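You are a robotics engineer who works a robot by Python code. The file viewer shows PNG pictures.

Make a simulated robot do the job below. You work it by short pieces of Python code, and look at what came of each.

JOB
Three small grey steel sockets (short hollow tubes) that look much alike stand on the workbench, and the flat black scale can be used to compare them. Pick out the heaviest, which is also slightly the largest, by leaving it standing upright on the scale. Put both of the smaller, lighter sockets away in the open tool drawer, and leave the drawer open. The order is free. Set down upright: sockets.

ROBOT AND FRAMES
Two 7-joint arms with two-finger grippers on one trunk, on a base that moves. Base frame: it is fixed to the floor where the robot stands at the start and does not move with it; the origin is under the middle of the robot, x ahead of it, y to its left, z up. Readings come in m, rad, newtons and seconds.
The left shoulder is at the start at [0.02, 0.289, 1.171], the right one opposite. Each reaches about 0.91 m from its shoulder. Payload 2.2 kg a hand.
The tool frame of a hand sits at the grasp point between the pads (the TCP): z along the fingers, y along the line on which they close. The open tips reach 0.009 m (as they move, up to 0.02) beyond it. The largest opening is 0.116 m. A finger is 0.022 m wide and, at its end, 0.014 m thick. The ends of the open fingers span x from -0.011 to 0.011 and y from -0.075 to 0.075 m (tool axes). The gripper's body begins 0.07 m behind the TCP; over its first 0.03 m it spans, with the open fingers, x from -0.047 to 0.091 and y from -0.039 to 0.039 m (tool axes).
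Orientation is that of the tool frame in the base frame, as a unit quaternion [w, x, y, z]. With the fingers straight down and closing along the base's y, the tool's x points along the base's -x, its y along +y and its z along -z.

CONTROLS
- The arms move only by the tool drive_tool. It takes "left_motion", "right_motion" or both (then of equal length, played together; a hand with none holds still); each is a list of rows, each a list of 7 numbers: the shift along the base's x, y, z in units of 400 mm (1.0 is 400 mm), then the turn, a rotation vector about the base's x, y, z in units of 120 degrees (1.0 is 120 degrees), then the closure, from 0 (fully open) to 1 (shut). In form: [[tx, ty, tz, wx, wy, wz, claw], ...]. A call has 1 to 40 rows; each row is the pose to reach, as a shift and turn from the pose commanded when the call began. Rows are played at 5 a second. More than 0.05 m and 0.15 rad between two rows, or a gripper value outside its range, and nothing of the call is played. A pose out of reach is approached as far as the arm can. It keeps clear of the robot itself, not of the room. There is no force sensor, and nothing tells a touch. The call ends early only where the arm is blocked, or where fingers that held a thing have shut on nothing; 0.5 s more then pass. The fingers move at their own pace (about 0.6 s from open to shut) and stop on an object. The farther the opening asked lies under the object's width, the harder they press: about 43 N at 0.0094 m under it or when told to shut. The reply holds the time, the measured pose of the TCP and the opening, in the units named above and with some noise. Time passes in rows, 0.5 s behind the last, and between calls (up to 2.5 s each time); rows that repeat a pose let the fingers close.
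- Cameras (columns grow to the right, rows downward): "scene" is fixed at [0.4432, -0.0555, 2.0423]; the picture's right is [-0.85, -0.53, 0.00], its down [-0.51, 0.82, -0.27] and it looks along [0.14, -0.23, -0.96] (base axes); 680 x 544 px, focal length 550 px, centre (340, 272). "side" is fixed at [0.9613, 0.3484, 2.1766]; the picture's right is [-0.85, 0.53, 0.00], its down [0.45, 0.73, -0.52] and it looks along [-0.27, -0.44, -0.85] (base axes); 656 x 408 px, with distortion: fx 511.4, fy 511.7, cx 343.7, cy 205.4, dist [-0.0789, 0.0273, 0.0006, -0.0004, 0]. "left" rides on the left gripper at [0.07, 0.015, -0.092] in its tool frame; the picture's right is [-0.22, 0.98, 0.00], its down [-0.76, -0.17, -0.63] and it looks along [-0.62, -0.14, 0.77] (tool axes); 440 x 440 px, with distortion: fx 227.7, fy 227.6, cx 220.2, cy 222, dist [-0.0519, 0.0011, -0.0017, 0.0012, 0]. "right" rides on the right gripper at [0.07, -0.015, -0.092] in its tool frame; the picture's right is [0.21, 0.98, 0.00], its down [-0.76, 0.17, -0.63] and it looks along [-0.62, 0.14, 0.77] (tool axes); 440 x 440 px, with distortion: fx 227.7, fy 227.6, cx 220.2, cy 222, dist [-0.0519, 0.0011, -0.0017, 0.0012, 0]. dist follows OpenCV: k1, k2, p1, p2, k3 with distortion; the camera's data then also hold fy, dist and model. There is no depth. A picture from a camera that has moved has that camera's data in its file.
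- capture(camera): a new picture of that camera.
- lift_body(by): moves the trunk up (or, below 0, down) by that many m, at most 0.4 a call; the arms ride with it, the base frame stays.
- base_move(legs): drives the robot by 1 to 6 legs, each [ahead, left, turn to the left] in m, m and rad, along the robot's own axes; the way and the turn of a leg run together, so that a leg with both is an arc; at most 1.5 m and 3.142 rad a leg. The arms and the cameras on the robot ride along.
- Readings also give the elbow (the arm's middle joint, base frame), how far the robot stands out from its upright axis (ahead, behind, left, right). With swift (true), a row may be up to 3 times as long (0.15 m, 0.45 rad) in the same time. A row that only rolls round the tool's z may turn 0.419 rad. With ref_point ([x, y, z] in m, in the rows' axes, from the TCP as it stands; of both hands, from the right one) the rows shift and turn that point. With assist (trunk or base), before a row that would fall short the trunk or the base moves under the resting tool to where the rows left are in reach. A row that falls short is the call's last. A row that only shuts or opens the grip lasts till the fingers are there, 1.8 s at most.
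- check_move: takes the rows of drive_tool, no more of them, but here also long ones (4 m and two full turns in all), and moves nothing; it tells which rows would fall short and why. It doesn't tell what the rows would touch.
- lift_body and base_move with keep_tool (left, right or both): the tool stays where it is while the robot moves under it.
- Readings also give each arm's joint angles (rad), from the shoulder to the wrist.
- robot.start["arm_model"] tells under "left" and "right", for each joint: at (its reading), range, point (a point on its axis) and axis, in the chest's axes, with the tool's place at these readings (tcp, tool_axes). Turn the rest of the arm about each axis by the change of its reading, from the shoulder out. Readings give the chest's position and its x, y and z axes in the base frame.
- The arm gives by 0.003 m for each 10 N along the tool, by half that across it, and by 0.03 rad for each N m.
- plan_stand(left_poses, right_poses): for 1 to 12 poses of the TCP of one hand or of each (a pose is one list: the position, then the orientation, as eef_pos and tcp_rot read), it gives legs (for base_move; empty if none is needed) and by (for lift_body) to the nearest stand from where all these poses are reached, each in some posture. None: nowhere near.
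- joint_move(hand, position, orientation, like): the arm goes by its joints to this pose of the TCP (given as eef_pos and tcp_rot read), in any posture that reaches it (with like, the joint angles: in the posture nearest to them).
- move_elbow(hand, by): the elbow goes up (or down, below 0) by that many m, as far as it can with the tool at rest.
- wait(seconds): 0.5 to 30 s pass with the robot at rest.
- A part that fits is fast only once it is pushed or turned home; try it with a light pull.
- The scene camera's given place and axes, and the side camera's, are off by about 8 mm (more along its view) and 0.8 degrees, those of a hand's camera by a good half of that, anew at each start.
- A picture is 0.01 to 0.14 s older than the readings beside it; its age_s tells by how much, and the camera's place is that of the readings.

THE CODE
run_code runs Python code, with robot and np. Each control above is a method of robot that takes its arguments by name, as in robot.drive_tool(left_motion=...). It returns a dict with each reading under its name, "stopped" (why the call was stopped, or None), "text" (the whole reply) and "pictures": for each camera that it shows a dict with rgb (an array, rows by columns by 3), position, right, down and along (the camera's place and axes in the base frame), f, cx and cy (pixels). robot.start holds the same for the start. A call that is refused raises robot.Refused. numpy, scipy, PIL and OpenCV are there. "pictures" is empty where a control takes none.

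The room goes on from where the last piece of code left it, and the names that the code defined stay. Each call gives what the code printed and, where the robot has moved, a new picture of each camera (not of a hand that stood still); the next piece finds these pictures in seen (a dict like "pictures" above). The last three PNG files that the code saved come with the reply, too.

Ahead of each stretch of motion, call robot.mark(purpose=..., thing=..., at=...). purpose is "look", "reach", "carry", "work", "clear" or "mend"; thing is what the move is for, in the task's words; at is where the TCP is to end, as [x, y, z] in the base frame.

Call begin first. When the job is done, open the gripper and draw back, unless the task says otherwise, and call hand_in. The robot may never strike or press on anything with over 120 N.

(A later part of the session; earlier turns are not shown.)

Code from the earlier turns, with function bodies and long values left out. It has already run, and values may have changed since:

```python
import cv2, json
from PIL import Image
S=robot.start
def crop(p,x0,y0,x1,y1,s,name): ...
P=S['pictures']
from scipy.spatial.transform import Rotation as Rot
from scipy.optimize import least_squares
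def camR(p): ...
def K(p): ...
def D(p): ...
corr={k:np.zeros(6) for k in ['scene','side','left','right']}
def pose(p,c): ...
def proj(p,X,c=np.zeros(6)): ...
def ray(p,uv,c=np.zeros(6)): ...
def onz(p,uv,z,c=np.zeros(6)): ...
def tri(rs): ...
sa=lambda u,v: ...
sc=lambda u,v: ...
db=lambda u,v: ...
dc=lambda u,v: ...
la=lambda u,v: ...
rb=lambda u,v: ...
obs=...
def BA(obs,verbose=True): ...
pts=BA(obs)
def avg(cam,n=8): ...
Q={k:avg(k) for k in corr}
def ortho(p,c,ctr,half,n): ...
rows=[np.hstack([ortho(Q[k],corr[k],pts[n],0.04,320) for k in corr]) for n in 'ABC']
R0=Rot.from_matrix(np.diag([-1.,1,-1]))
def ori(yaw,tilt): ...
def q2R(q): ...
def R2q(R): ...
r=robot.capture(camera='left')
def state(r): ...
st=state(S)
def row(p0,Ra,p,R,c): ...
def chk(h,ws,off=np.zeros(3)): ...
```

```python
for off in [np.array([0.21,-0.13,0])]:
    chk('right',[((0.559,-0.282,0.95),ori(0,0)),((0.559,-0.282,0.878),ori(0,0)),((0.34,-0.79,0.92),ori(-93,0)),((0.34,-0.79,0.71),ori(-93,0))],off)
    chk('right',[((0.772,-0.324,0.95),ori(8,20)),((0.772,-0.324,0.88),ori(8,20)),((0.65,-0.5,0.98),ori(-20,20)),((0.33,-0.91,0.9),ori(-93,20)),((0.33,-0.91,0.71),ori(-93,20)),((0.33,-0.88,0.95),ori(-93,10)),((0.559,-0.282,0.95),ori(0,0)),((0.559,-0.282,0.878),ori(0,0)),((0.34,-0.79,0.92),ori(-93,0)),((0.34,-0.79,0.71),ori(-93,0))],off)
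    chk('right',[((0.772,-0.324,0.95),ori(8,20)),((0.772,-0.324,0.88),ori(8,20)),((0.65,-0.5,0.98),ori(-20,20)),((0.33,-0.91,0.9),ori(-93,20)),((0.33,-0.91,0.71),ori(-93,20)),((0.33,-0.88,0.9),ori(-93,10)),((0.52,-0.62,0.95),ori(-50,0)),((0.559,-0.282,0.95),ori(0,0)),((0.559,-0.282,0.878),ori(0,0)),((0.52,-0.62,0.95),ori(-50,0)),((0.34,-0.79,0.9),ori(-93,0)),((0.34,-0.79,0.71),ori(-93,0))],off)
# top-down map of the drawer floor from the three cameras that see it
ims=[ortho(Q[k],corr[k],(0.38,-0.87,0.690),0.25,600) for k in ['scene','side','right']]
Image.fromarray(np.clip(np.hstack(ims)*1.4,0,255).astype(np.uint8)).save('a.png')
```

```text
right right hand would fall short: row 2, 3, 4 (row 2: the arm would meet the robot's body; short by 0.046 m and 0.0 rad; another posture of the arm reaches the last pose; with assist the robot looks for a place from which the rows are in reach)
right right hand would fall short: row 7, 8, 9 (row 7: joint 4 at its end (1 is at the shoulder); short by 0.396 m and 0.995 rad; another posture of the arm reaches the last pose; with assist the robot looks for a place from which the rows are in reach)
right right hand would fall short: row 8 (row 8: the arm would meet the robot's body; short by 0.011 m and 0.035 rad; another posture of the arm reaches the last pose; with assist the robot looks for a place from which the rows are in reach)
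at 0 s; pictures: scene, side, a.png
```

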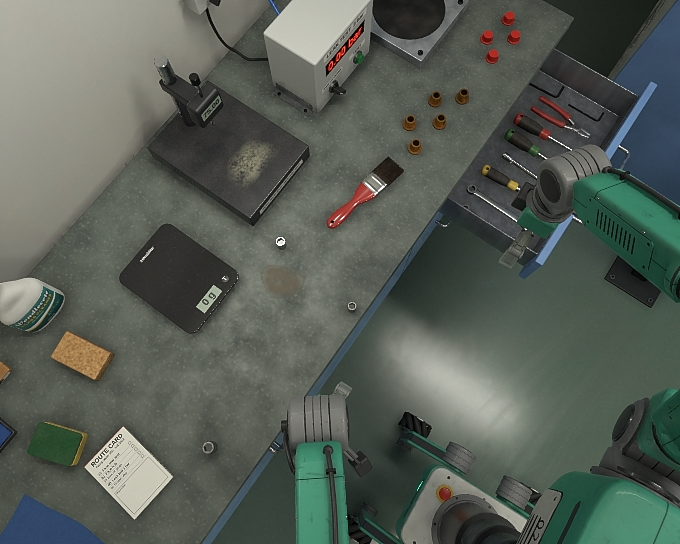

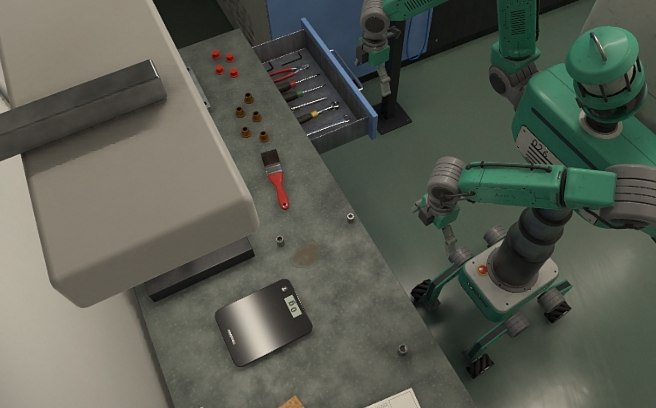

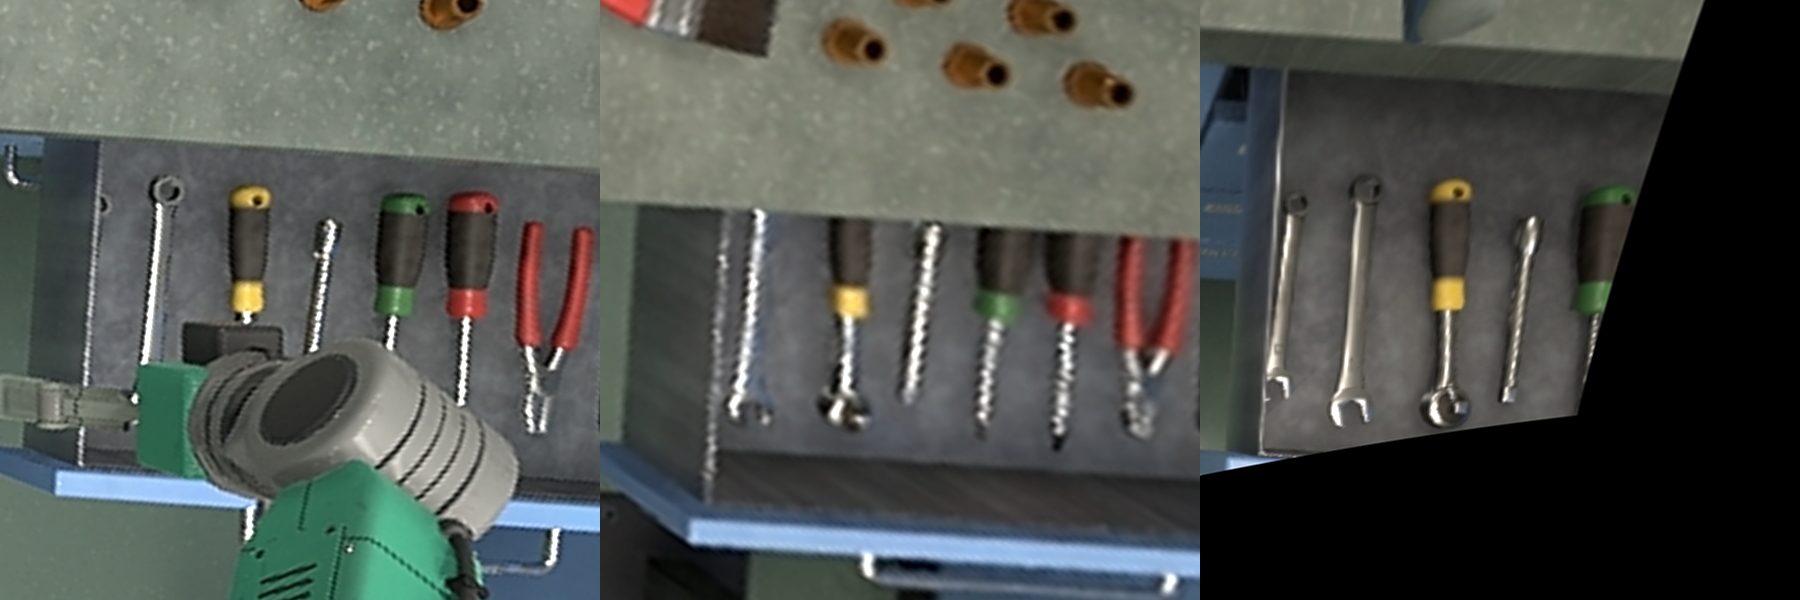

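```python
from scipy.spatial.transform import Slerp
from scipy.ndimage import gaussian_filter1d
cmd={h:[st[h][0].copy(),st[h][1],0.0] for h in st}
def path(h,ws,blend=0.03,vmax=0.044,wmax=0.13):
    p0,Ra,c0=cmd[h]
    ps=np.array([p0]+[np.array(w[0],float) for w in ws]); Rs=Rot.concatenate([Ra]+[w[1] for w in ws]); cs=np.array([c0]+[w[2] for w in ws])
    L=np.maximum(np.maximum(np.linalg.norm(np.diff(ps,axis=0),axis=1),(Rs[1:]*Rs[:-1].inv()).magnitude()*vmax/wmax),1e-4)
    s=np.r_[0,np.cumsum(L)]; u=np.linspace(0,s[-1],1000)
    rv=(Slerp(s,Rs)(u)*Ra.inv()).as_rotvec()
    Y=np.c_[np.array([np.interp(u,s,ps[:,i]) for i in range(3)]).T,rv,np.interp(u,s,cs)]
    if len(ws)>1 and blend>0:
        E=np.vstack([2*Y[0]-Y[:0:-1],Y,2*Y[-1]-Y[-2::-1]])
        Y=gaussian_filter1d(E,min(blend/(s[-1]/999),240),axis=0)[999:1999]
    d=np.maximum(np.linalg.norm(np.diff(Y[:,:3],axis=0),axis=1)/vmax,np.linalg.norm(np.diff(Y[:,3:6],axis=0),axis=1)/wmax)+1e-9
    return Y,np.r_[0,np.cumsum(d)]
def prof(n):
    k=np.arange(1,n+1); return np.minimum(1,np.minimum(k/3,(n+1-k)/3.5))
def plan(moves,nmin=3,**kw):
    pp={h:path(h,ws,**kw) for h,ws in moves.items()}
    n=nmin
    while prof(n).sum()<max(T[-1] for Y,T in pp.values()): n+=1
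    f=np.cumsum(prof(n))/prof(n).sum(); out={}
    for h,(Y,T) in pp.items():
        Z=np.array([np.interp(f*T[-1],T,Y[:,i]) for i in range(7)]).T
        out[h]=[(z[:3],Rot.from_rotvec(z[3:6])*cmd[h][1],float(np.clip(z[6],0,1))) for z in Z]
    return out
def torows(pl): return {h+'_motion':[row(cmd[h][0],cmd[h][1],*w) for w in ws] for h,ws in pl.items()}
def play(pl,check=True):
    global last
    rows=torows(pl)
    if check:
        t=robot.check_move(**rows)['text']
        if 'every row is in reach' not in t: print('NOT PLAYED',t); return None
    last=robot.drive_tool(**rows)
    for h,ws in pl.items(): cmd[h]=[np.array(ws[-1][0]),ws[-1][1],ws[-1][2]]
    print(last['text'])
    for h in pl: print(h,'cmd',cmd[h][0].round(4),'err',(np.array(last[h+'_eef_pos'])-cmd[h][0]).round(4),(q2R(last[h+'_tcp_rot'])*cmd[h][1].inv()).as_rotvec().round(4))
    return last
tgt=[0.559,-0.282,0.945]
robot.mark(purpose='reach',thing='smallest socket',at=[0.559,-0.282,0.878])
r=play(plan({'right':[((0.545,-0.297,1.0),ori(-20,0),0.5),(tgt,ori(-20,0),0.5)]}))
```

```text
time: 3.4
left_eef_pos: [0.4719, -0.0445, 1.099]
left_tcp_rot: [-0.002, -0.001, 1.0, 0.002]
left_grip_width: 0.1144
left_joint angles: [2.417, -0.161, 0.829, 1.41, -0.466, -1.147, 0.956]
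left_elbow: [0.2681, 0.209, 1.4237]
right_eef_pos: [0.5594, -0.2829, 0.9475]
right_tcp_rot: [0.0, 0.172, 0.985, 0.0]
right_grip_width: 0.0568
right_joint angles: [2.29, -0.216, -0.211, 1.599, 0.445, -0.756, 0.037]
right_elbow: [0.31, -0.2171, 1.3826]
right joints allow a turn about the tool's z of: [0.698, -4.014]
trunk travel left (down, up): [-0.314, 0.176]
robot x, y, heading: [0.0004, -0.0038, -0.003]
stands out: [0.613, 0.274, 0.353, 0.358]
chest position: [0.0058, -0.0013, 1.1704]
chest axes: [[1.0, 0.0, -0.0044], [0.0, 1.0, 0.0012], [0.0044, -0.0012, 1.0]]
right cmd [ 0.559 -0.282  0.945] err [ 0.0004 -0.0009  0.0025] [0.     0.     0.0033]
at 3 s; pictures: scene, right, side
```

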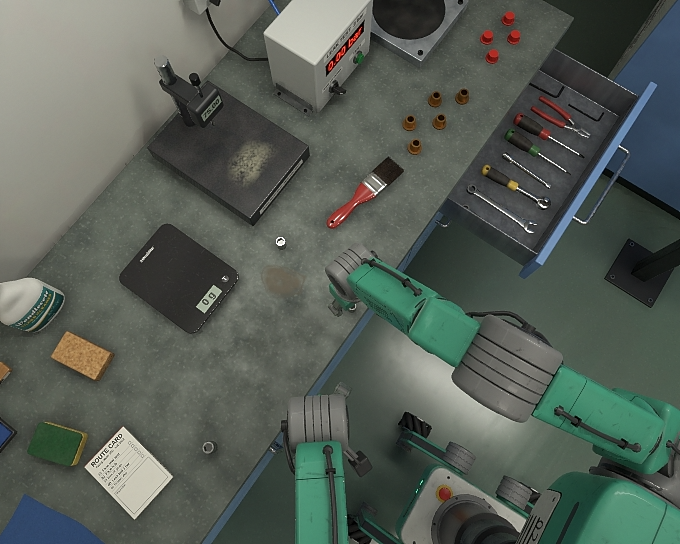

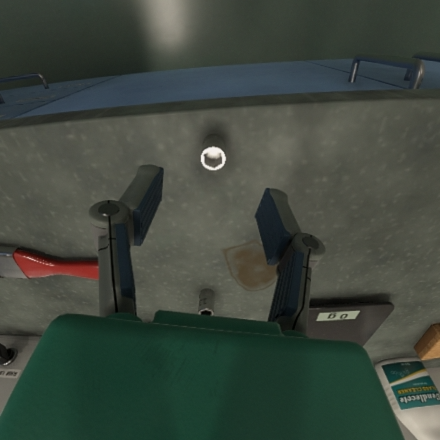

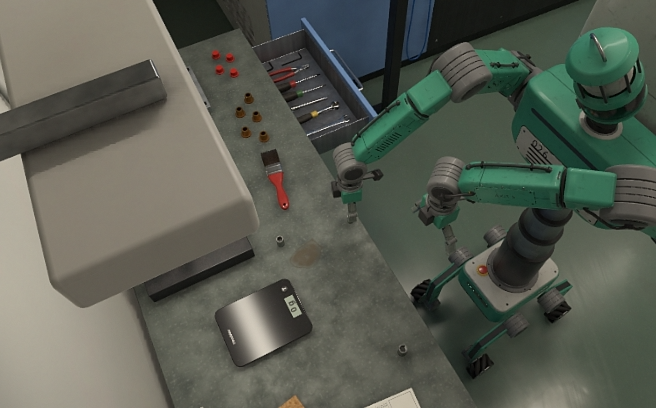

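```python
R1=avg('right',6); print(R1['position'],seen['right']['position'],last['pictures']['right']['position'])
crop(R1,130,110,310,330,6,'a.png')
crop(R1,280,270,400,360,8,'b.png')
print(proj(R1,[pts['B'],pts['C'],pts['d1'],pts['d2'],pts['d3'],pts['d4']],corr['right']))
S2=avg('scene',6); D2=avg('side',6)
```

```text
Traceback (most recent call last):
  File "code9", line 2, in <module>
    R1=avg('right',6); print(R1['position'],seen['right']['position'],last['pictures']['right']['position'])
                                                                      ~~~~~~~~~~~~~~~~^^^^^^^^^
KeyError: 'right'
at 3 s; pictures: none, as the robot has not moved
```

```python
print(R1['position'],seen['right']['position'],last['pictures'].keys())
crop(R1,130,110,310,330,6,'a.png')
crop(R1,280,270,400,360,8,'b.png')
print(proj(R1,[pts['B'],pts['C'],pts['d1'],pts['d2'],pts['d3'],pts['d4']],corr['right']))
S2=avg('scene',6); D2=avg('side',6)
```

```text
[ 0.4867 -0.2734  1.0404] [ 0.4867 -0.2734  1.0404] dict_keys([])
[[219.73059207 161.48087004]
 [209.91909244 311.15483558]
 [317.55621857 321.36797078]
 [321.1664783  312.24622492]
 [362.16160375 310.07103896]
 [357.26216432 319.28313876]]
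at 3 s; pictures: a.png, b.png
```

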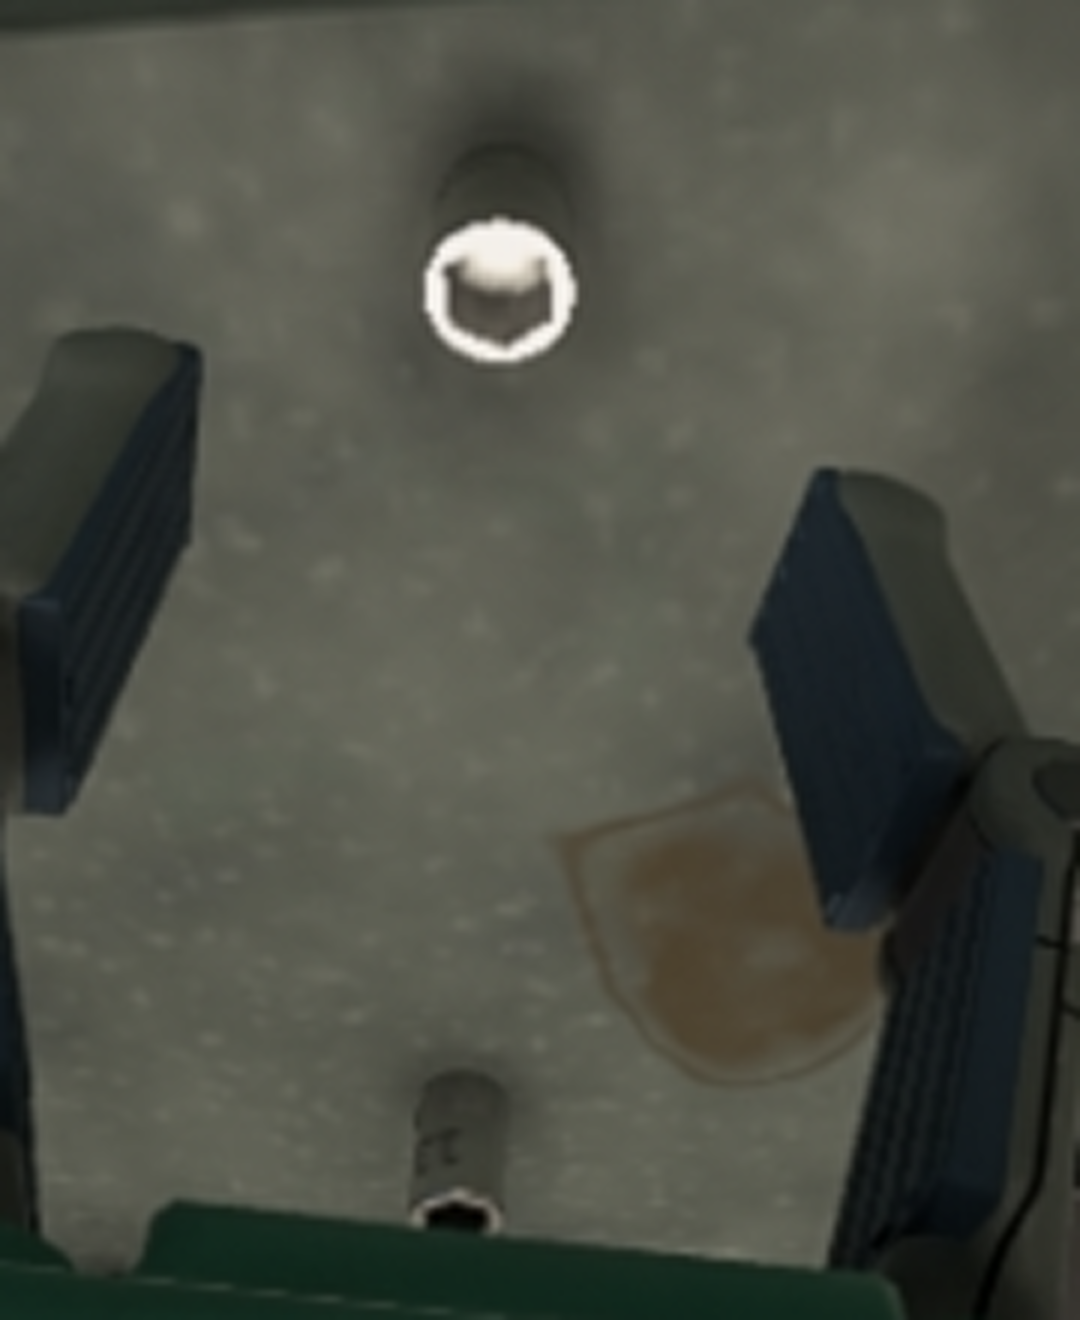

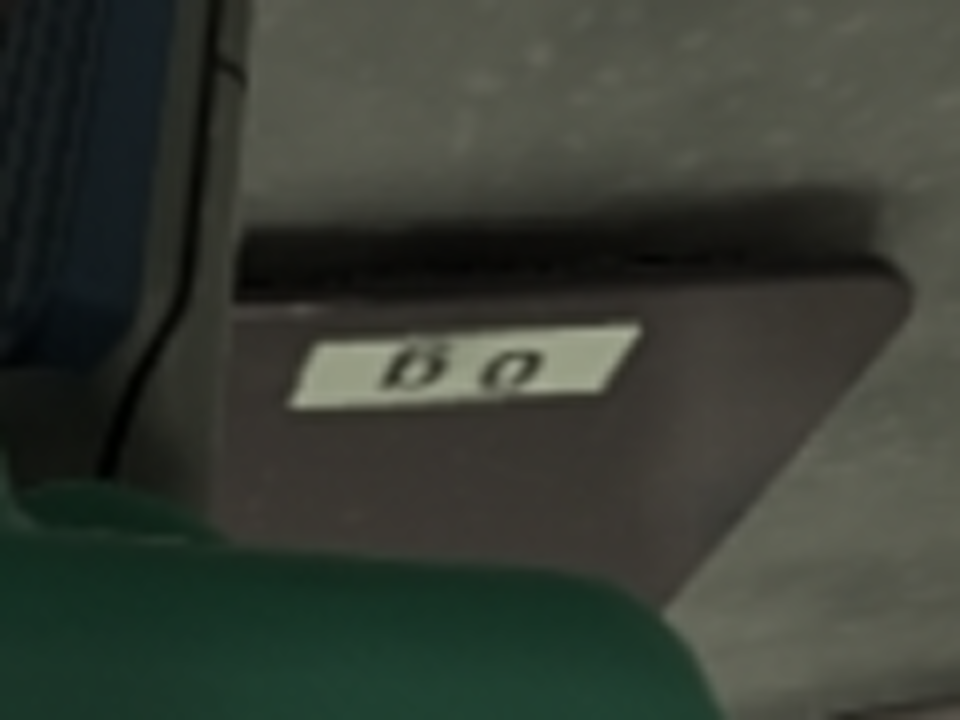

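```python
r1a=lambda u,v:('right',R1,(130+u/6,110+v/6))
r1b=lambda u,v:('right',R1,(280+u/8,270+v/8))
obs['B'].append(r1a(501,290)); obs['C'].append(r1a(457,1217))
obs['d1'].append(r1b(288,408)); obs['d2'].append(r1b(316,341)); obs['d3'].append(r1b(643,322)); obs['d4'].append(r1b(603,393))
def toolcam(h):
    p=dict(P[h]); t,R,_=state(S)[h]
    p['position']=R.inv().apply(P[h]['position']-t)
    for a in ['right','down','along']: p[a]=R.inv().apply(P[h][a])
    return p
TC={h:toolcam(h) for h in ['left','right']}
for h in TC: print(TC[h]['position'],TC[h]['along'],TC[h]['right'])
TC['right']['position']=np.array([0.07,-0.0153,-0.092]); TC['left']['position']=np.array([0.07,0.0153,-0.092])
w=0.0568/2
fing=[('right',(0.011,-w,0.019),r1a(201,347)[2]),('right',(0.011,w,0.019),r1a(818,468)[2]),('right',(-0.011,-w,0.019),r1a(190,542)[2]),('right',(-0.011,w,0.019),r1a(749,640)[2])]
for h,X,uv in fing: print(proj(TC[h],X),uv)
def BA(obs,verbose=True,show=None):
    names=list(obs); cams=list(corr)
    X0=np.array([tri([ray(p,uv,corr[k]) for k,p,uv in obs[n]]) for n in names])
    views=[]
    for n in names:
        for k,p,uv in obs[n]:
            if k in('left','right') and id(p) not in views: views.append(id(p))
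    sig={'scene':np.r_[.005,.005,.01,[.008]*3],'side':np.r_[.005,.005,.01,[.008]*3],'left':np.r_[.003,.003,.005,[.005]*3],'right':np.r_[.003,.003,.005,[.005]*3]}
    nv=len(views); o=27+6*nv
    def f(x):
        c={k:x[6*i:6*i+6] for i,k in enumerate(cams)}; g=x[24:27]; V=x[27:o].reshape(-1,6); X=x[o:].reshape(-1,3)
        r=[c[k]/sig[k] for k in cams]+[g/np.array([.001,.001,.001]),(V/np.r_[[.0005]*3,[.0015]*3]).ravel()]
        for h,F,uv in fing: r.append((proj(TC[h],np.array(F)+np.sign(F)*g,c[h])[0]-uv)/0.7)
        for n,Xi in zip(names,X):
            for k,p,uv in obs[n]: r.append((proj(p,Xi,c[k]+(V[views.index(id(p))] if id(p) in views else 0))[0]-uv)/0.5)
        return np.concatenate(r)
    s=least_squares(f,np.r_[np.concatenate([corr[k] for k in cams]),np.zeros(3+6*nv),X0.ravel()],loss='soft_l1',f_scale=2,x_scale=0.01,max_nfev=12)
    for i,k in enumerate(cams): corr[k]=s.x[6*i:6*i+6]
    X=s.x[o:].reshape(-1,3)
    sd=np.sqrt(np.diag(np.linalg.inv(s.jac.T@s.jac)))[o:].reshape(-1,3)
    for k in cams: print(k,corr[k].round(4))
    print('finger',s.x[24:27].round(4),'cost',s.cost); print(s.x[27:o].reshape(-1,6).round(4))
    for n,Xi,e in zip(names,X,sd):
        if show is None or n in show: print(n,Xi.round(4),e.round(4),[round(float(np.linalg.norm(proj(p,Xi,corr[k])[0]-uv)),1) for k,p,uv in obs[n]])
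    return dict(zip(names,X))
obs['stain1']=[sa(823,302),db(562,294),la(388,341),rb(821,781),r1a(556,836)]
pts=BA(obs)
```

```text
[ 0.0708555   0.01462599 -0.09212952] [-0.61797651 -0.13788417  0.77399234] [-0.21515629  0.97656892  0.00212521]
[ 0.0686843  -0.0161157  -0.09209523] [-0.61984683  0.13565317  0.77293471] [0.21529982 0.97649982 0.0012836 ]
[[172.58209207 169.19739141]] (163.5, 167.83333333333334)
[[273.51319274 189.07794225]] (266.33333333333337, 188.0)
[[169.33404072 202.55927096]] (161.66666666666666, 200.33333333333331)
[[260.87337417 218.79668179]] (254.83333333333331, 216.66666666666669)
scene [-0.0015  0.0001  0.0067  0.001   0.0006  0.0068]
side [-0.0009 -0.0024  0.0132 -0.0031 -0.0046  0.0019]
left [-0.0028 -0.0022  0.0023  0.0008 -0.0032 -0.0032]
right [ 0.0043  0.0017 -0.003   0.0015  0.0009  0.0018]
finger [-0.0002  0.001  -0.0001] cost 28.779235179798896
[[-0.0001 -0.0001  0.      0.0001 -0.0003 -0.0003]
 [-0.0001  0.     -0.0001  0.0001 -0.0006  0.0001]
 [ 0.0003  0.      0.0001  0.      0.0007  0.0001]]
A [0.65   0.1141 0.8878] [0.0024 0.0021 0.0034] [0.4, 0.3, 0.2, 0.3]
B [ 0.5557 -0.2828  0.8825] [0.0016 0.0007 0.0028] [0.3, 0.2, 0.3, 0.3, 0.5]
C [ 0.7659 -0.324   0.8869] [0.0023 0.0012 0.0028] [0.3, 0.1, 0.7, 0.6]
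T [ 0.8251 -0.1899  0.8757] [0.0026 0.0014 0.0031] [0.4, 0.3, 0.2, 0.5]
brush [ 0.6962 -0.4286  0.8682] [0.0021 0.0013 0.0029] [0.0, 0.3, 0.4, 0.5]
d1 [ 0.8377 -0.1668  0.8749] [0.0026 0.0013 0.0029] [0.2, 0.3, 0.6, 0.3]
d2 [ 0.814  -0.1645  0.8736] [0.0025 0.0013 0.0029] [0.2, 0.1, 0.2, 0.2]
d3 [ 0.8198 -0.1028  0.8727] [0.0026 0.0015 0.0029] [0.3, 0.1, 0.4, 0.5]
d4 [ 0.8427 -0.1053  0.8748] [0.0027 0.0015 0.0029] [0.2, 0.1, 0.4, 0.4]
logo [ 1.005  -0.1457  0.8731] [0.0033 0.0018 0.0034] [0.1, 0.1, 0.1]
yhole [ 0.457  -0.8134  0.7216] [0.0027 0.0043 0.0069] [0.9, 0.4]
ycol [ 0.38   -0.8155  0.7065] [0.0023 0.0035 0.0059] [0.2, 0.0, 0.2]
gcol [ 0.3778 -0.9344  0.7087] [0.0024 0.0047 0.0062] [0.6, 0.3, 0.8]
ring [ 0.4685 -0.7553  0.6942] [0.0025 0.0033 0.0065] [0.1, 0.3]
ratchet [ 0.2884 -0.8143  0.7047] [0.0024 0.0042 0.0073] [0.2, 0.3]
br1 [ 0.6298 -0.6937  0.8809] [0.0023 0.002  0.0032] [0.4, 0.2, 0.5]
br2 [ 0.5983 -0.8734  0.88  ] [0.0024 0.0028 0.0034] [0.1, 0.1, 0.4]
fr1 [ 0.2372 -0.6101  0.8115] [0.0028 0.0039 0.0075] [0.1, 0.1]
fr2 [ 0.1982 -1.1959  0.815 ] [0.0042 0.0098 0.0102] [0.1, 0.2]
fl_far [ 0.2253 -1.1595  0.6962] [0.004  0.0094 0.0109] [0.1, 0.1]
top_far [ 0.2207 -1.1677  0.7847] [0.004  0.0093 0.0101] [0.0, 0.1]
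top_near [ 0.2548 -0.6434  0.7799] [0.0021 0.0021 0.0055] [0.3, 0.1, 0.3]
red [ 0.5889 -1.011   0.877 ] [0.0027 0.0061 0.0069] [0.1, 0.1]
rcol [ 0.3748 -0.9916  0.7126] [0.0029 0.0068 0.009 ] [0.2, 0.2]
stain1 [ 0.6811 -0.2906  0.8553] [0.0022 0.0011 0.0029] [1.1, 0.2, 1.0, 2.9, 0.8]
at 3 s; pictures: none, as the robot has not moved
```

```python
tgt=[0.5557,-0.2828,0.883]
robot.mark(purpose='reach',thing='smallest socket',at=tgt)
r=play(plan({'right':[(tgt,ori(-20,0),0.62)]},vmax=0.03))
R2=avg('right',6); st2=state(last)
crop(R2,130,110,310,330,6,'a.png')
print(proj(R2,[pts['B'],pts['stain1']],corr['right']))
def tcp_from(p,h):
    R=camR(p)@camR(TC[h]).T; return p['position']-R@TC[h]['position']
print(tcp_from(R2,'right'),tcp_from(R1,'right'))
```

```text
time: 4.7
left_eef_pos: [0.4721, -0.0447, 1.0989]
left_tcp_rot: [-0.002, -0.001, 1.0, 0.002]
left_grip_width: 0.1144
left_joint angles: [2.419, -0.161, 0.829, 1.41, -0.466, -1.147, 0.956]
left_elbow: [0.2681, 0.209, 1.4237]
right_eef_pos: [0.5555, -0.2828, 0.8833]
right_tcp_rot: [0.001, 0.173, 0.985, -0.001]
right_grip_width: 0.0437
right_joint angles: [2.173, -0.199, -0.192, 1.59, 0.454, -0.639, 0.03]
right_elbow: [0.3309, -0.2198, 1.3456]
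right joints allow a turn about the tool's z of: [1.047, -4.014]
trunk travel left (down, up): [-0.314, 0.176]
robot x, y, heading: [0.0004, -0.0038, -0.003]
stands out: [0.611, 0.274, 0.353, 0.358]
chest position: [0.0061, -0.0014, 1.1703]
chest axes: [[1.0, 0.0, -0.0047], [0.0, 1.0, 0.0013], [0.0047, -0.0013, 1.0]]
right cmd [ 0.5557 -0.2828  0.883 ] err [-0.0002  0.      0.0003] [-0.0023 -0.0016  0.0013]
[[211.92517207 210.0930351 ]
 [224.85581067 297.11066188]]
[ 0.55636526 -0.28284693  0.88459424] [ 0.55755541 -0.28277287  0.94826016]
at 5 s; pictures: scene, right, side, a.png
```

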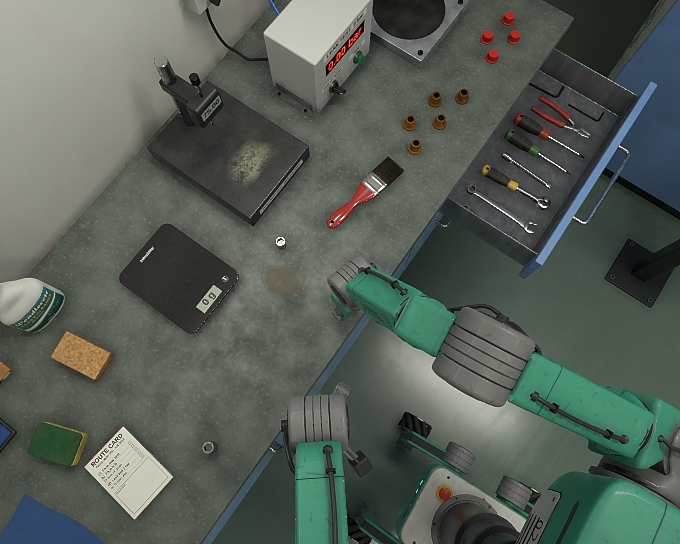

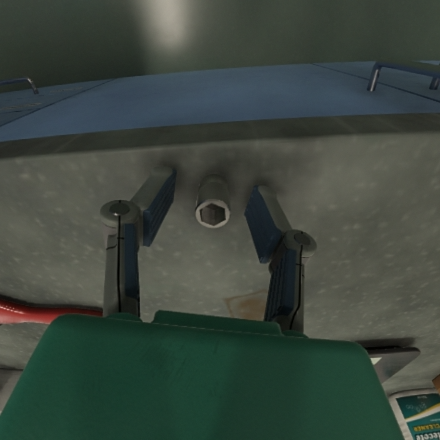

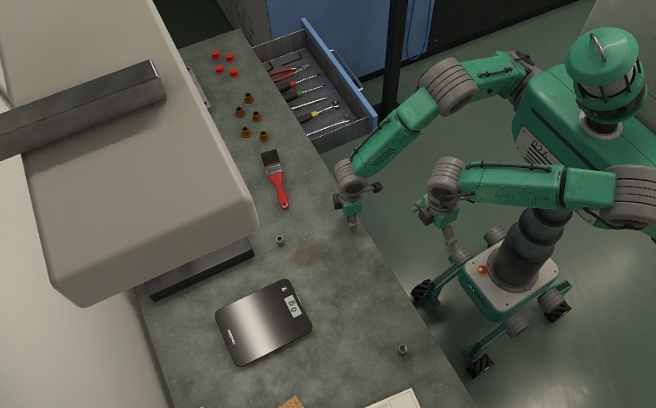

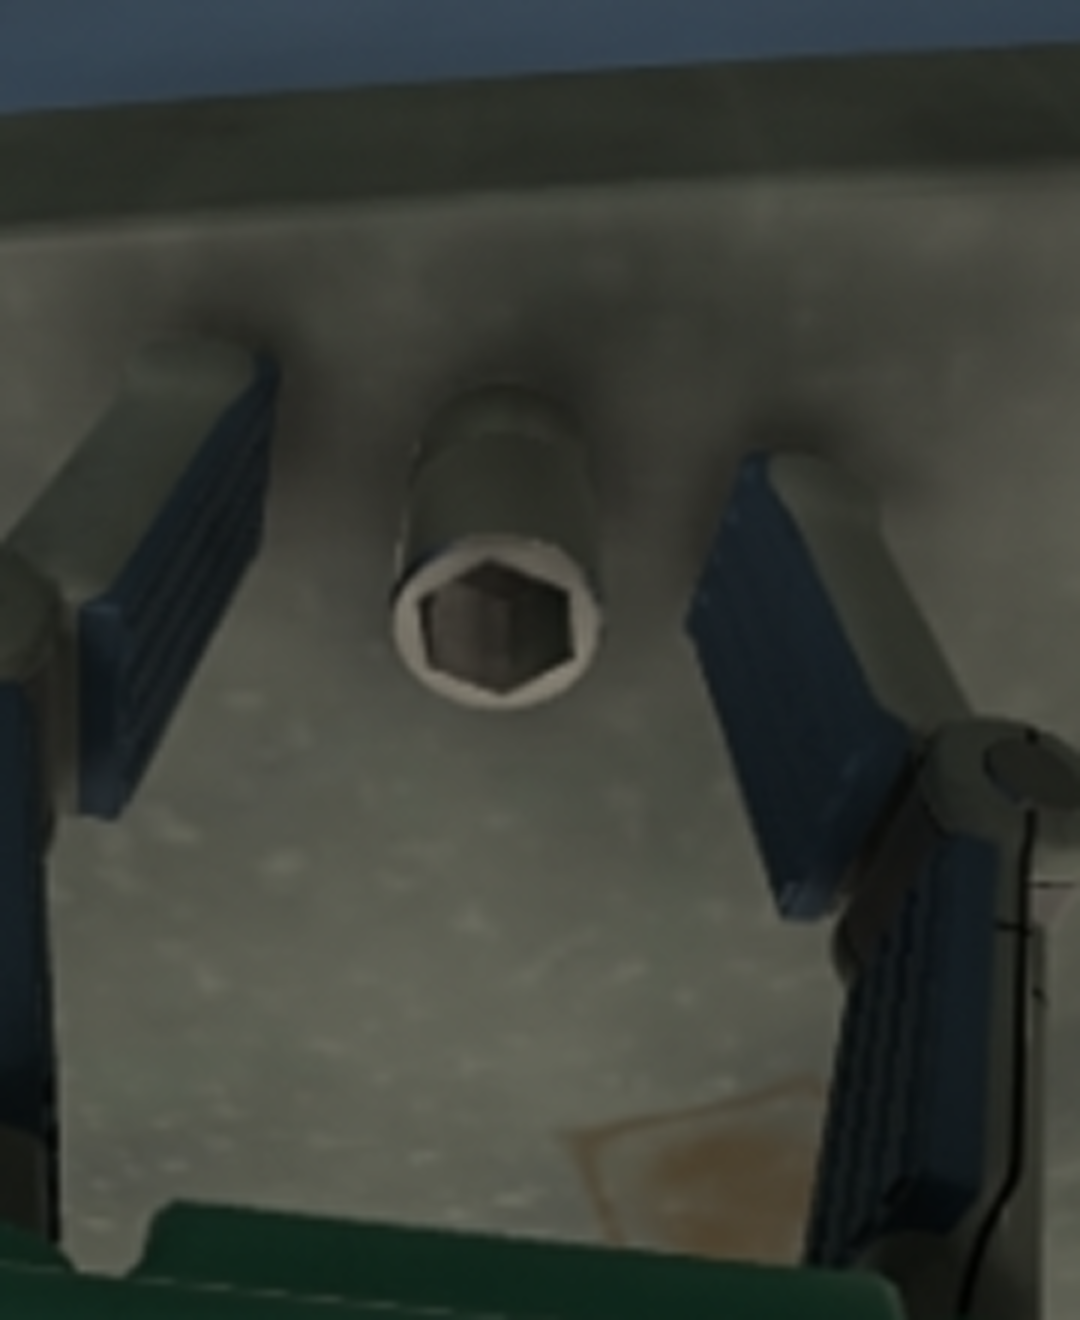

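```python
r2a=lambda u,v:('right',R2,(130+u/6,110+v/6))
obs['B'].append(r2a(497,626)); obs['stain1'].append(r2a(564,1133)); obs['stain1'].pop(3)
obs['stain2']=[r1a(752,778),r2a(806,1074)]
w=0.0437/2
fing+=[('right',(0.011,-w,0.0193),r2a(279,361)[2]),('right',(0.011,w,0.0193),r2a(747,454)[2]),('right',(-0.011,-w,0.0193),r2a(261,550)[2]),('right',(-0.011,w,0.0193),r2a(686,628)[2])]
pts=BA(obs,show=['A','B','C','d1','d3','stain1','stain2','ring'])
print('dia',np.linalg.norm(onz(R2,r2a(393,618)[2],pts['B'][2],corr['right'])-onz(R2,r2a(601,622)[2],pts['B'][2],corr['right'])))
def grip(h,c,n=1):
    return play({h:[(cmd[h][0],cmd[h][1],c)]*n},check=False)
d=pts['B']-cmd['right'][0]; print(d)
if np.linalg.norm(d[:2])<0.004:
    grip('right',1.0)
    zgB=cmd['right'][0][2]
    plB=plan({'right':[((0.5557,-0.2828,0.96),ori(-20,0),1),((0.43,-0.62,0.94),ori(-65,0),1),((0.346,-0.781,0.90),ori(-93,0),1),((0.346,-0.781,0.81),ori(-93,0),1)]},blend=0.022)
    print(len(plB['right']),robot.check_move(**torows(plB))['text'])
```

```text
scene [-0.0007 -0.0006  0.0096  0.0009 -0.0011  0.0066]
side [-0.0015 -0.0034  0.0158 -0.0044 -0.0051  0.0016]
left [-0.003  -0.0013  0.0035  0.0007 -0.0029 -0.0037]
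right [ 0.0041  0.001  -0.0009 -0.0018  0.0016  0.0008]
finger [-0.0004  0.0004 -0.0002] cost 24.057710624201388
[[-0.0001 -0.      0.      0.0001 -0.0003 -0.0003]
 [-0.0001  0.0001 -0.0002  0.     -0.0005  0.0001]
 [ 0.0003  0.0005  0.0001 -0.0009  0.0006  0.0002]
 [-0.0001 -0.0006  0.      0.0007  0.0001 -0.0002]]
A [0.6508 0.1134 0.8881] [0.0023 0.0019 0.0031] [0.3, 0.2, 0.2, 0.1]
B [ 0.557  -0.2827  0.883 ] [0.0016 0.0005 0.0025] [0.4, 0.3, 0.2, 0.6, 1.5, 1.5]
C [ 0.7669 -0.3238  0.8869] [0.0022 0.001  0.0025] [0.2, 0.2, 0.7, 0.7]
d1 [ 0.8386 -0.167   0.8749] [0.0026 0.0012 0.0026] [0.2, 0.2, 0.5, 0.8]
d3 [ 0.8208 -0.1031  0.8726] [0.0025 0.0013 0.0027] [0.2, 0.1, 0.5, 0.7]
ring [ 0.4707 -0.7537  0.6946] [0.0024 0.0032 0.0063] [0.1, 0.3]
stain1 [ 0.6834 -0.2915  0.8542] [0.0021 0.0008 0.0026] [0.6, 0.6, 0.9, 0.9, 0.9]
stain2 [ 0.6727 -0.2523  0.8537] [0.0036 0.0008 0.0035] [0.8, 0.8]
dia 0.01817343817613479
[ 0.0012555   0.00012141 -0.00002058]
time: 5.8
left_eef_pos: [0.472, -0.0446, 1.0989]
left_tcp_rot: [-0.002, -0.001, 1.0, 0.002]
left_grip_width: 0.1144
left_joint angles: [2.419, -0.161, 0.829, 1.41, -0.466, -1.147, 0.956]
left_elbow: [0.2681, 0.209, 1.4237]
right_eef_pos: [0.5543, -0.2817, 0.8845]
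right_tcp_rot: [0.0, 0.173, 0.985, -0.001]
right_grip_width: 0.0131
right_joint angles: [2.171, -0.197, -0.19, 1.588, 0.454, -0.641, 0.03]
right_elbow: [0.3314, -0.2229, 1.3458]
right joints allow a turn about the tool's z of: [1.047, -4.014]
trunk travel left (down, up): [-0.314, 0.176]
robot x, y, heading: [0.0004, -0.0038, -0.003]
stands out: [0.611, 0.274, 0.353, 0.358]
chest position: [0.006, -0.0014, 1.1703]
chest axes: [[1.0, 0.0, -0.0046], [0.0, 1.0, 0.0013], [0.0046, -0.0013, 1.0]]
right cmd [ 0.5557 -0.2828  0.883 ] err [-0.0014  0.0011  0.0015] [-0.002   0.0003  0.0013]
18 every row is in reach
at 6 s; pictures: scene, right, side
```

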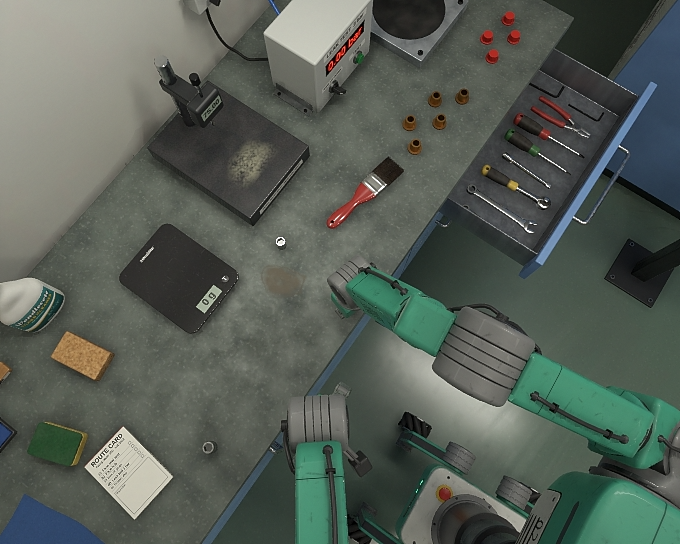

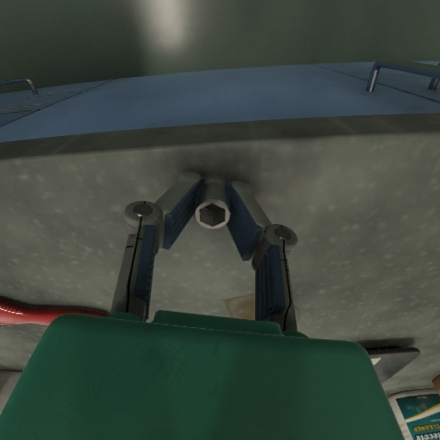

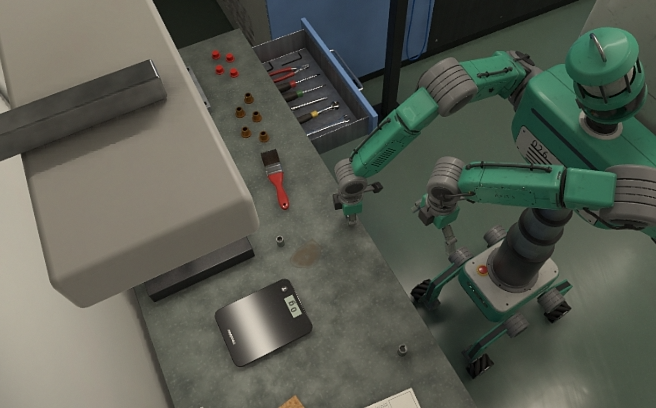

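```python
R3=avg('right',4); crop(R3,130,110,310,330,5,'a.png')
robot.mark(purpose='carry',thing='smallest socket to the tool drawer',at=[0.346,-0.781,0.72])
plB=plan({'right':[((0.5557,-0.2828,0.96),ori(-20,0),1),((0.43,-0.62,0.94),ori(-65,0),1),((0.348,-0.780,0.90),ori(-93,0),1),((0.348,-0.780,0.81),ori(-93,0),1)]},blend=0.022)
play(plB)
R4=avg('right',6); crop(R4,0,0,440,340,3,'b.png')
crop(S2,440,90,620,270,7,'c.png')
```

```text
time: 9.9
left_eef_pos: [0.4721, -0.0447, 1.0991]
left_tcp_rot: [-0.002, 0.0, 1.0, 0.002]
left_grip_width: 0.1144
left_joint angles: [2.419, -0.152, 0.827, 1.419, -0.468, -1.141, 0.953]
left_elbow: [0.2697, 0.2091, 1.4238]
right_eef_pos: [0.3478, -0.7813, 0.8114]
right_tcp_rot: [0.0, 0.724, 0.69, -0.001]
right_grip_width: 0.0131
right_joint angles: [1.991, 0.707, -0.688, 1.262, 0.586, -0.735, 0.281]
right_elbow: [0.2702, -0.5367, 1.2554]
right joints allow a turn about the tool's z of: [2.967, -4.189]
trunk travel left (down, up): [-0.314, 0.176]
robot x, y, heading: [0.0004, -0.0038, -0.003]
stands out: [0.527, 0.275, 0.349, 0.834]
chest position: [0.0045, -0.006, 1.1697]
chest axes: [[1.0, -0.0001, -0.004], [0.0001, 1.0, 0.0047], [0.004, -0.0047, 1.0]]
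right cmd [ 0.348 -0.78   0.81 ] err [-0.0002 -0.0013  0.0014] [-0.0014  0.0015  0.0043]
at 10 s; pictures: scene, right, side, a.png, b.png, c.png
```

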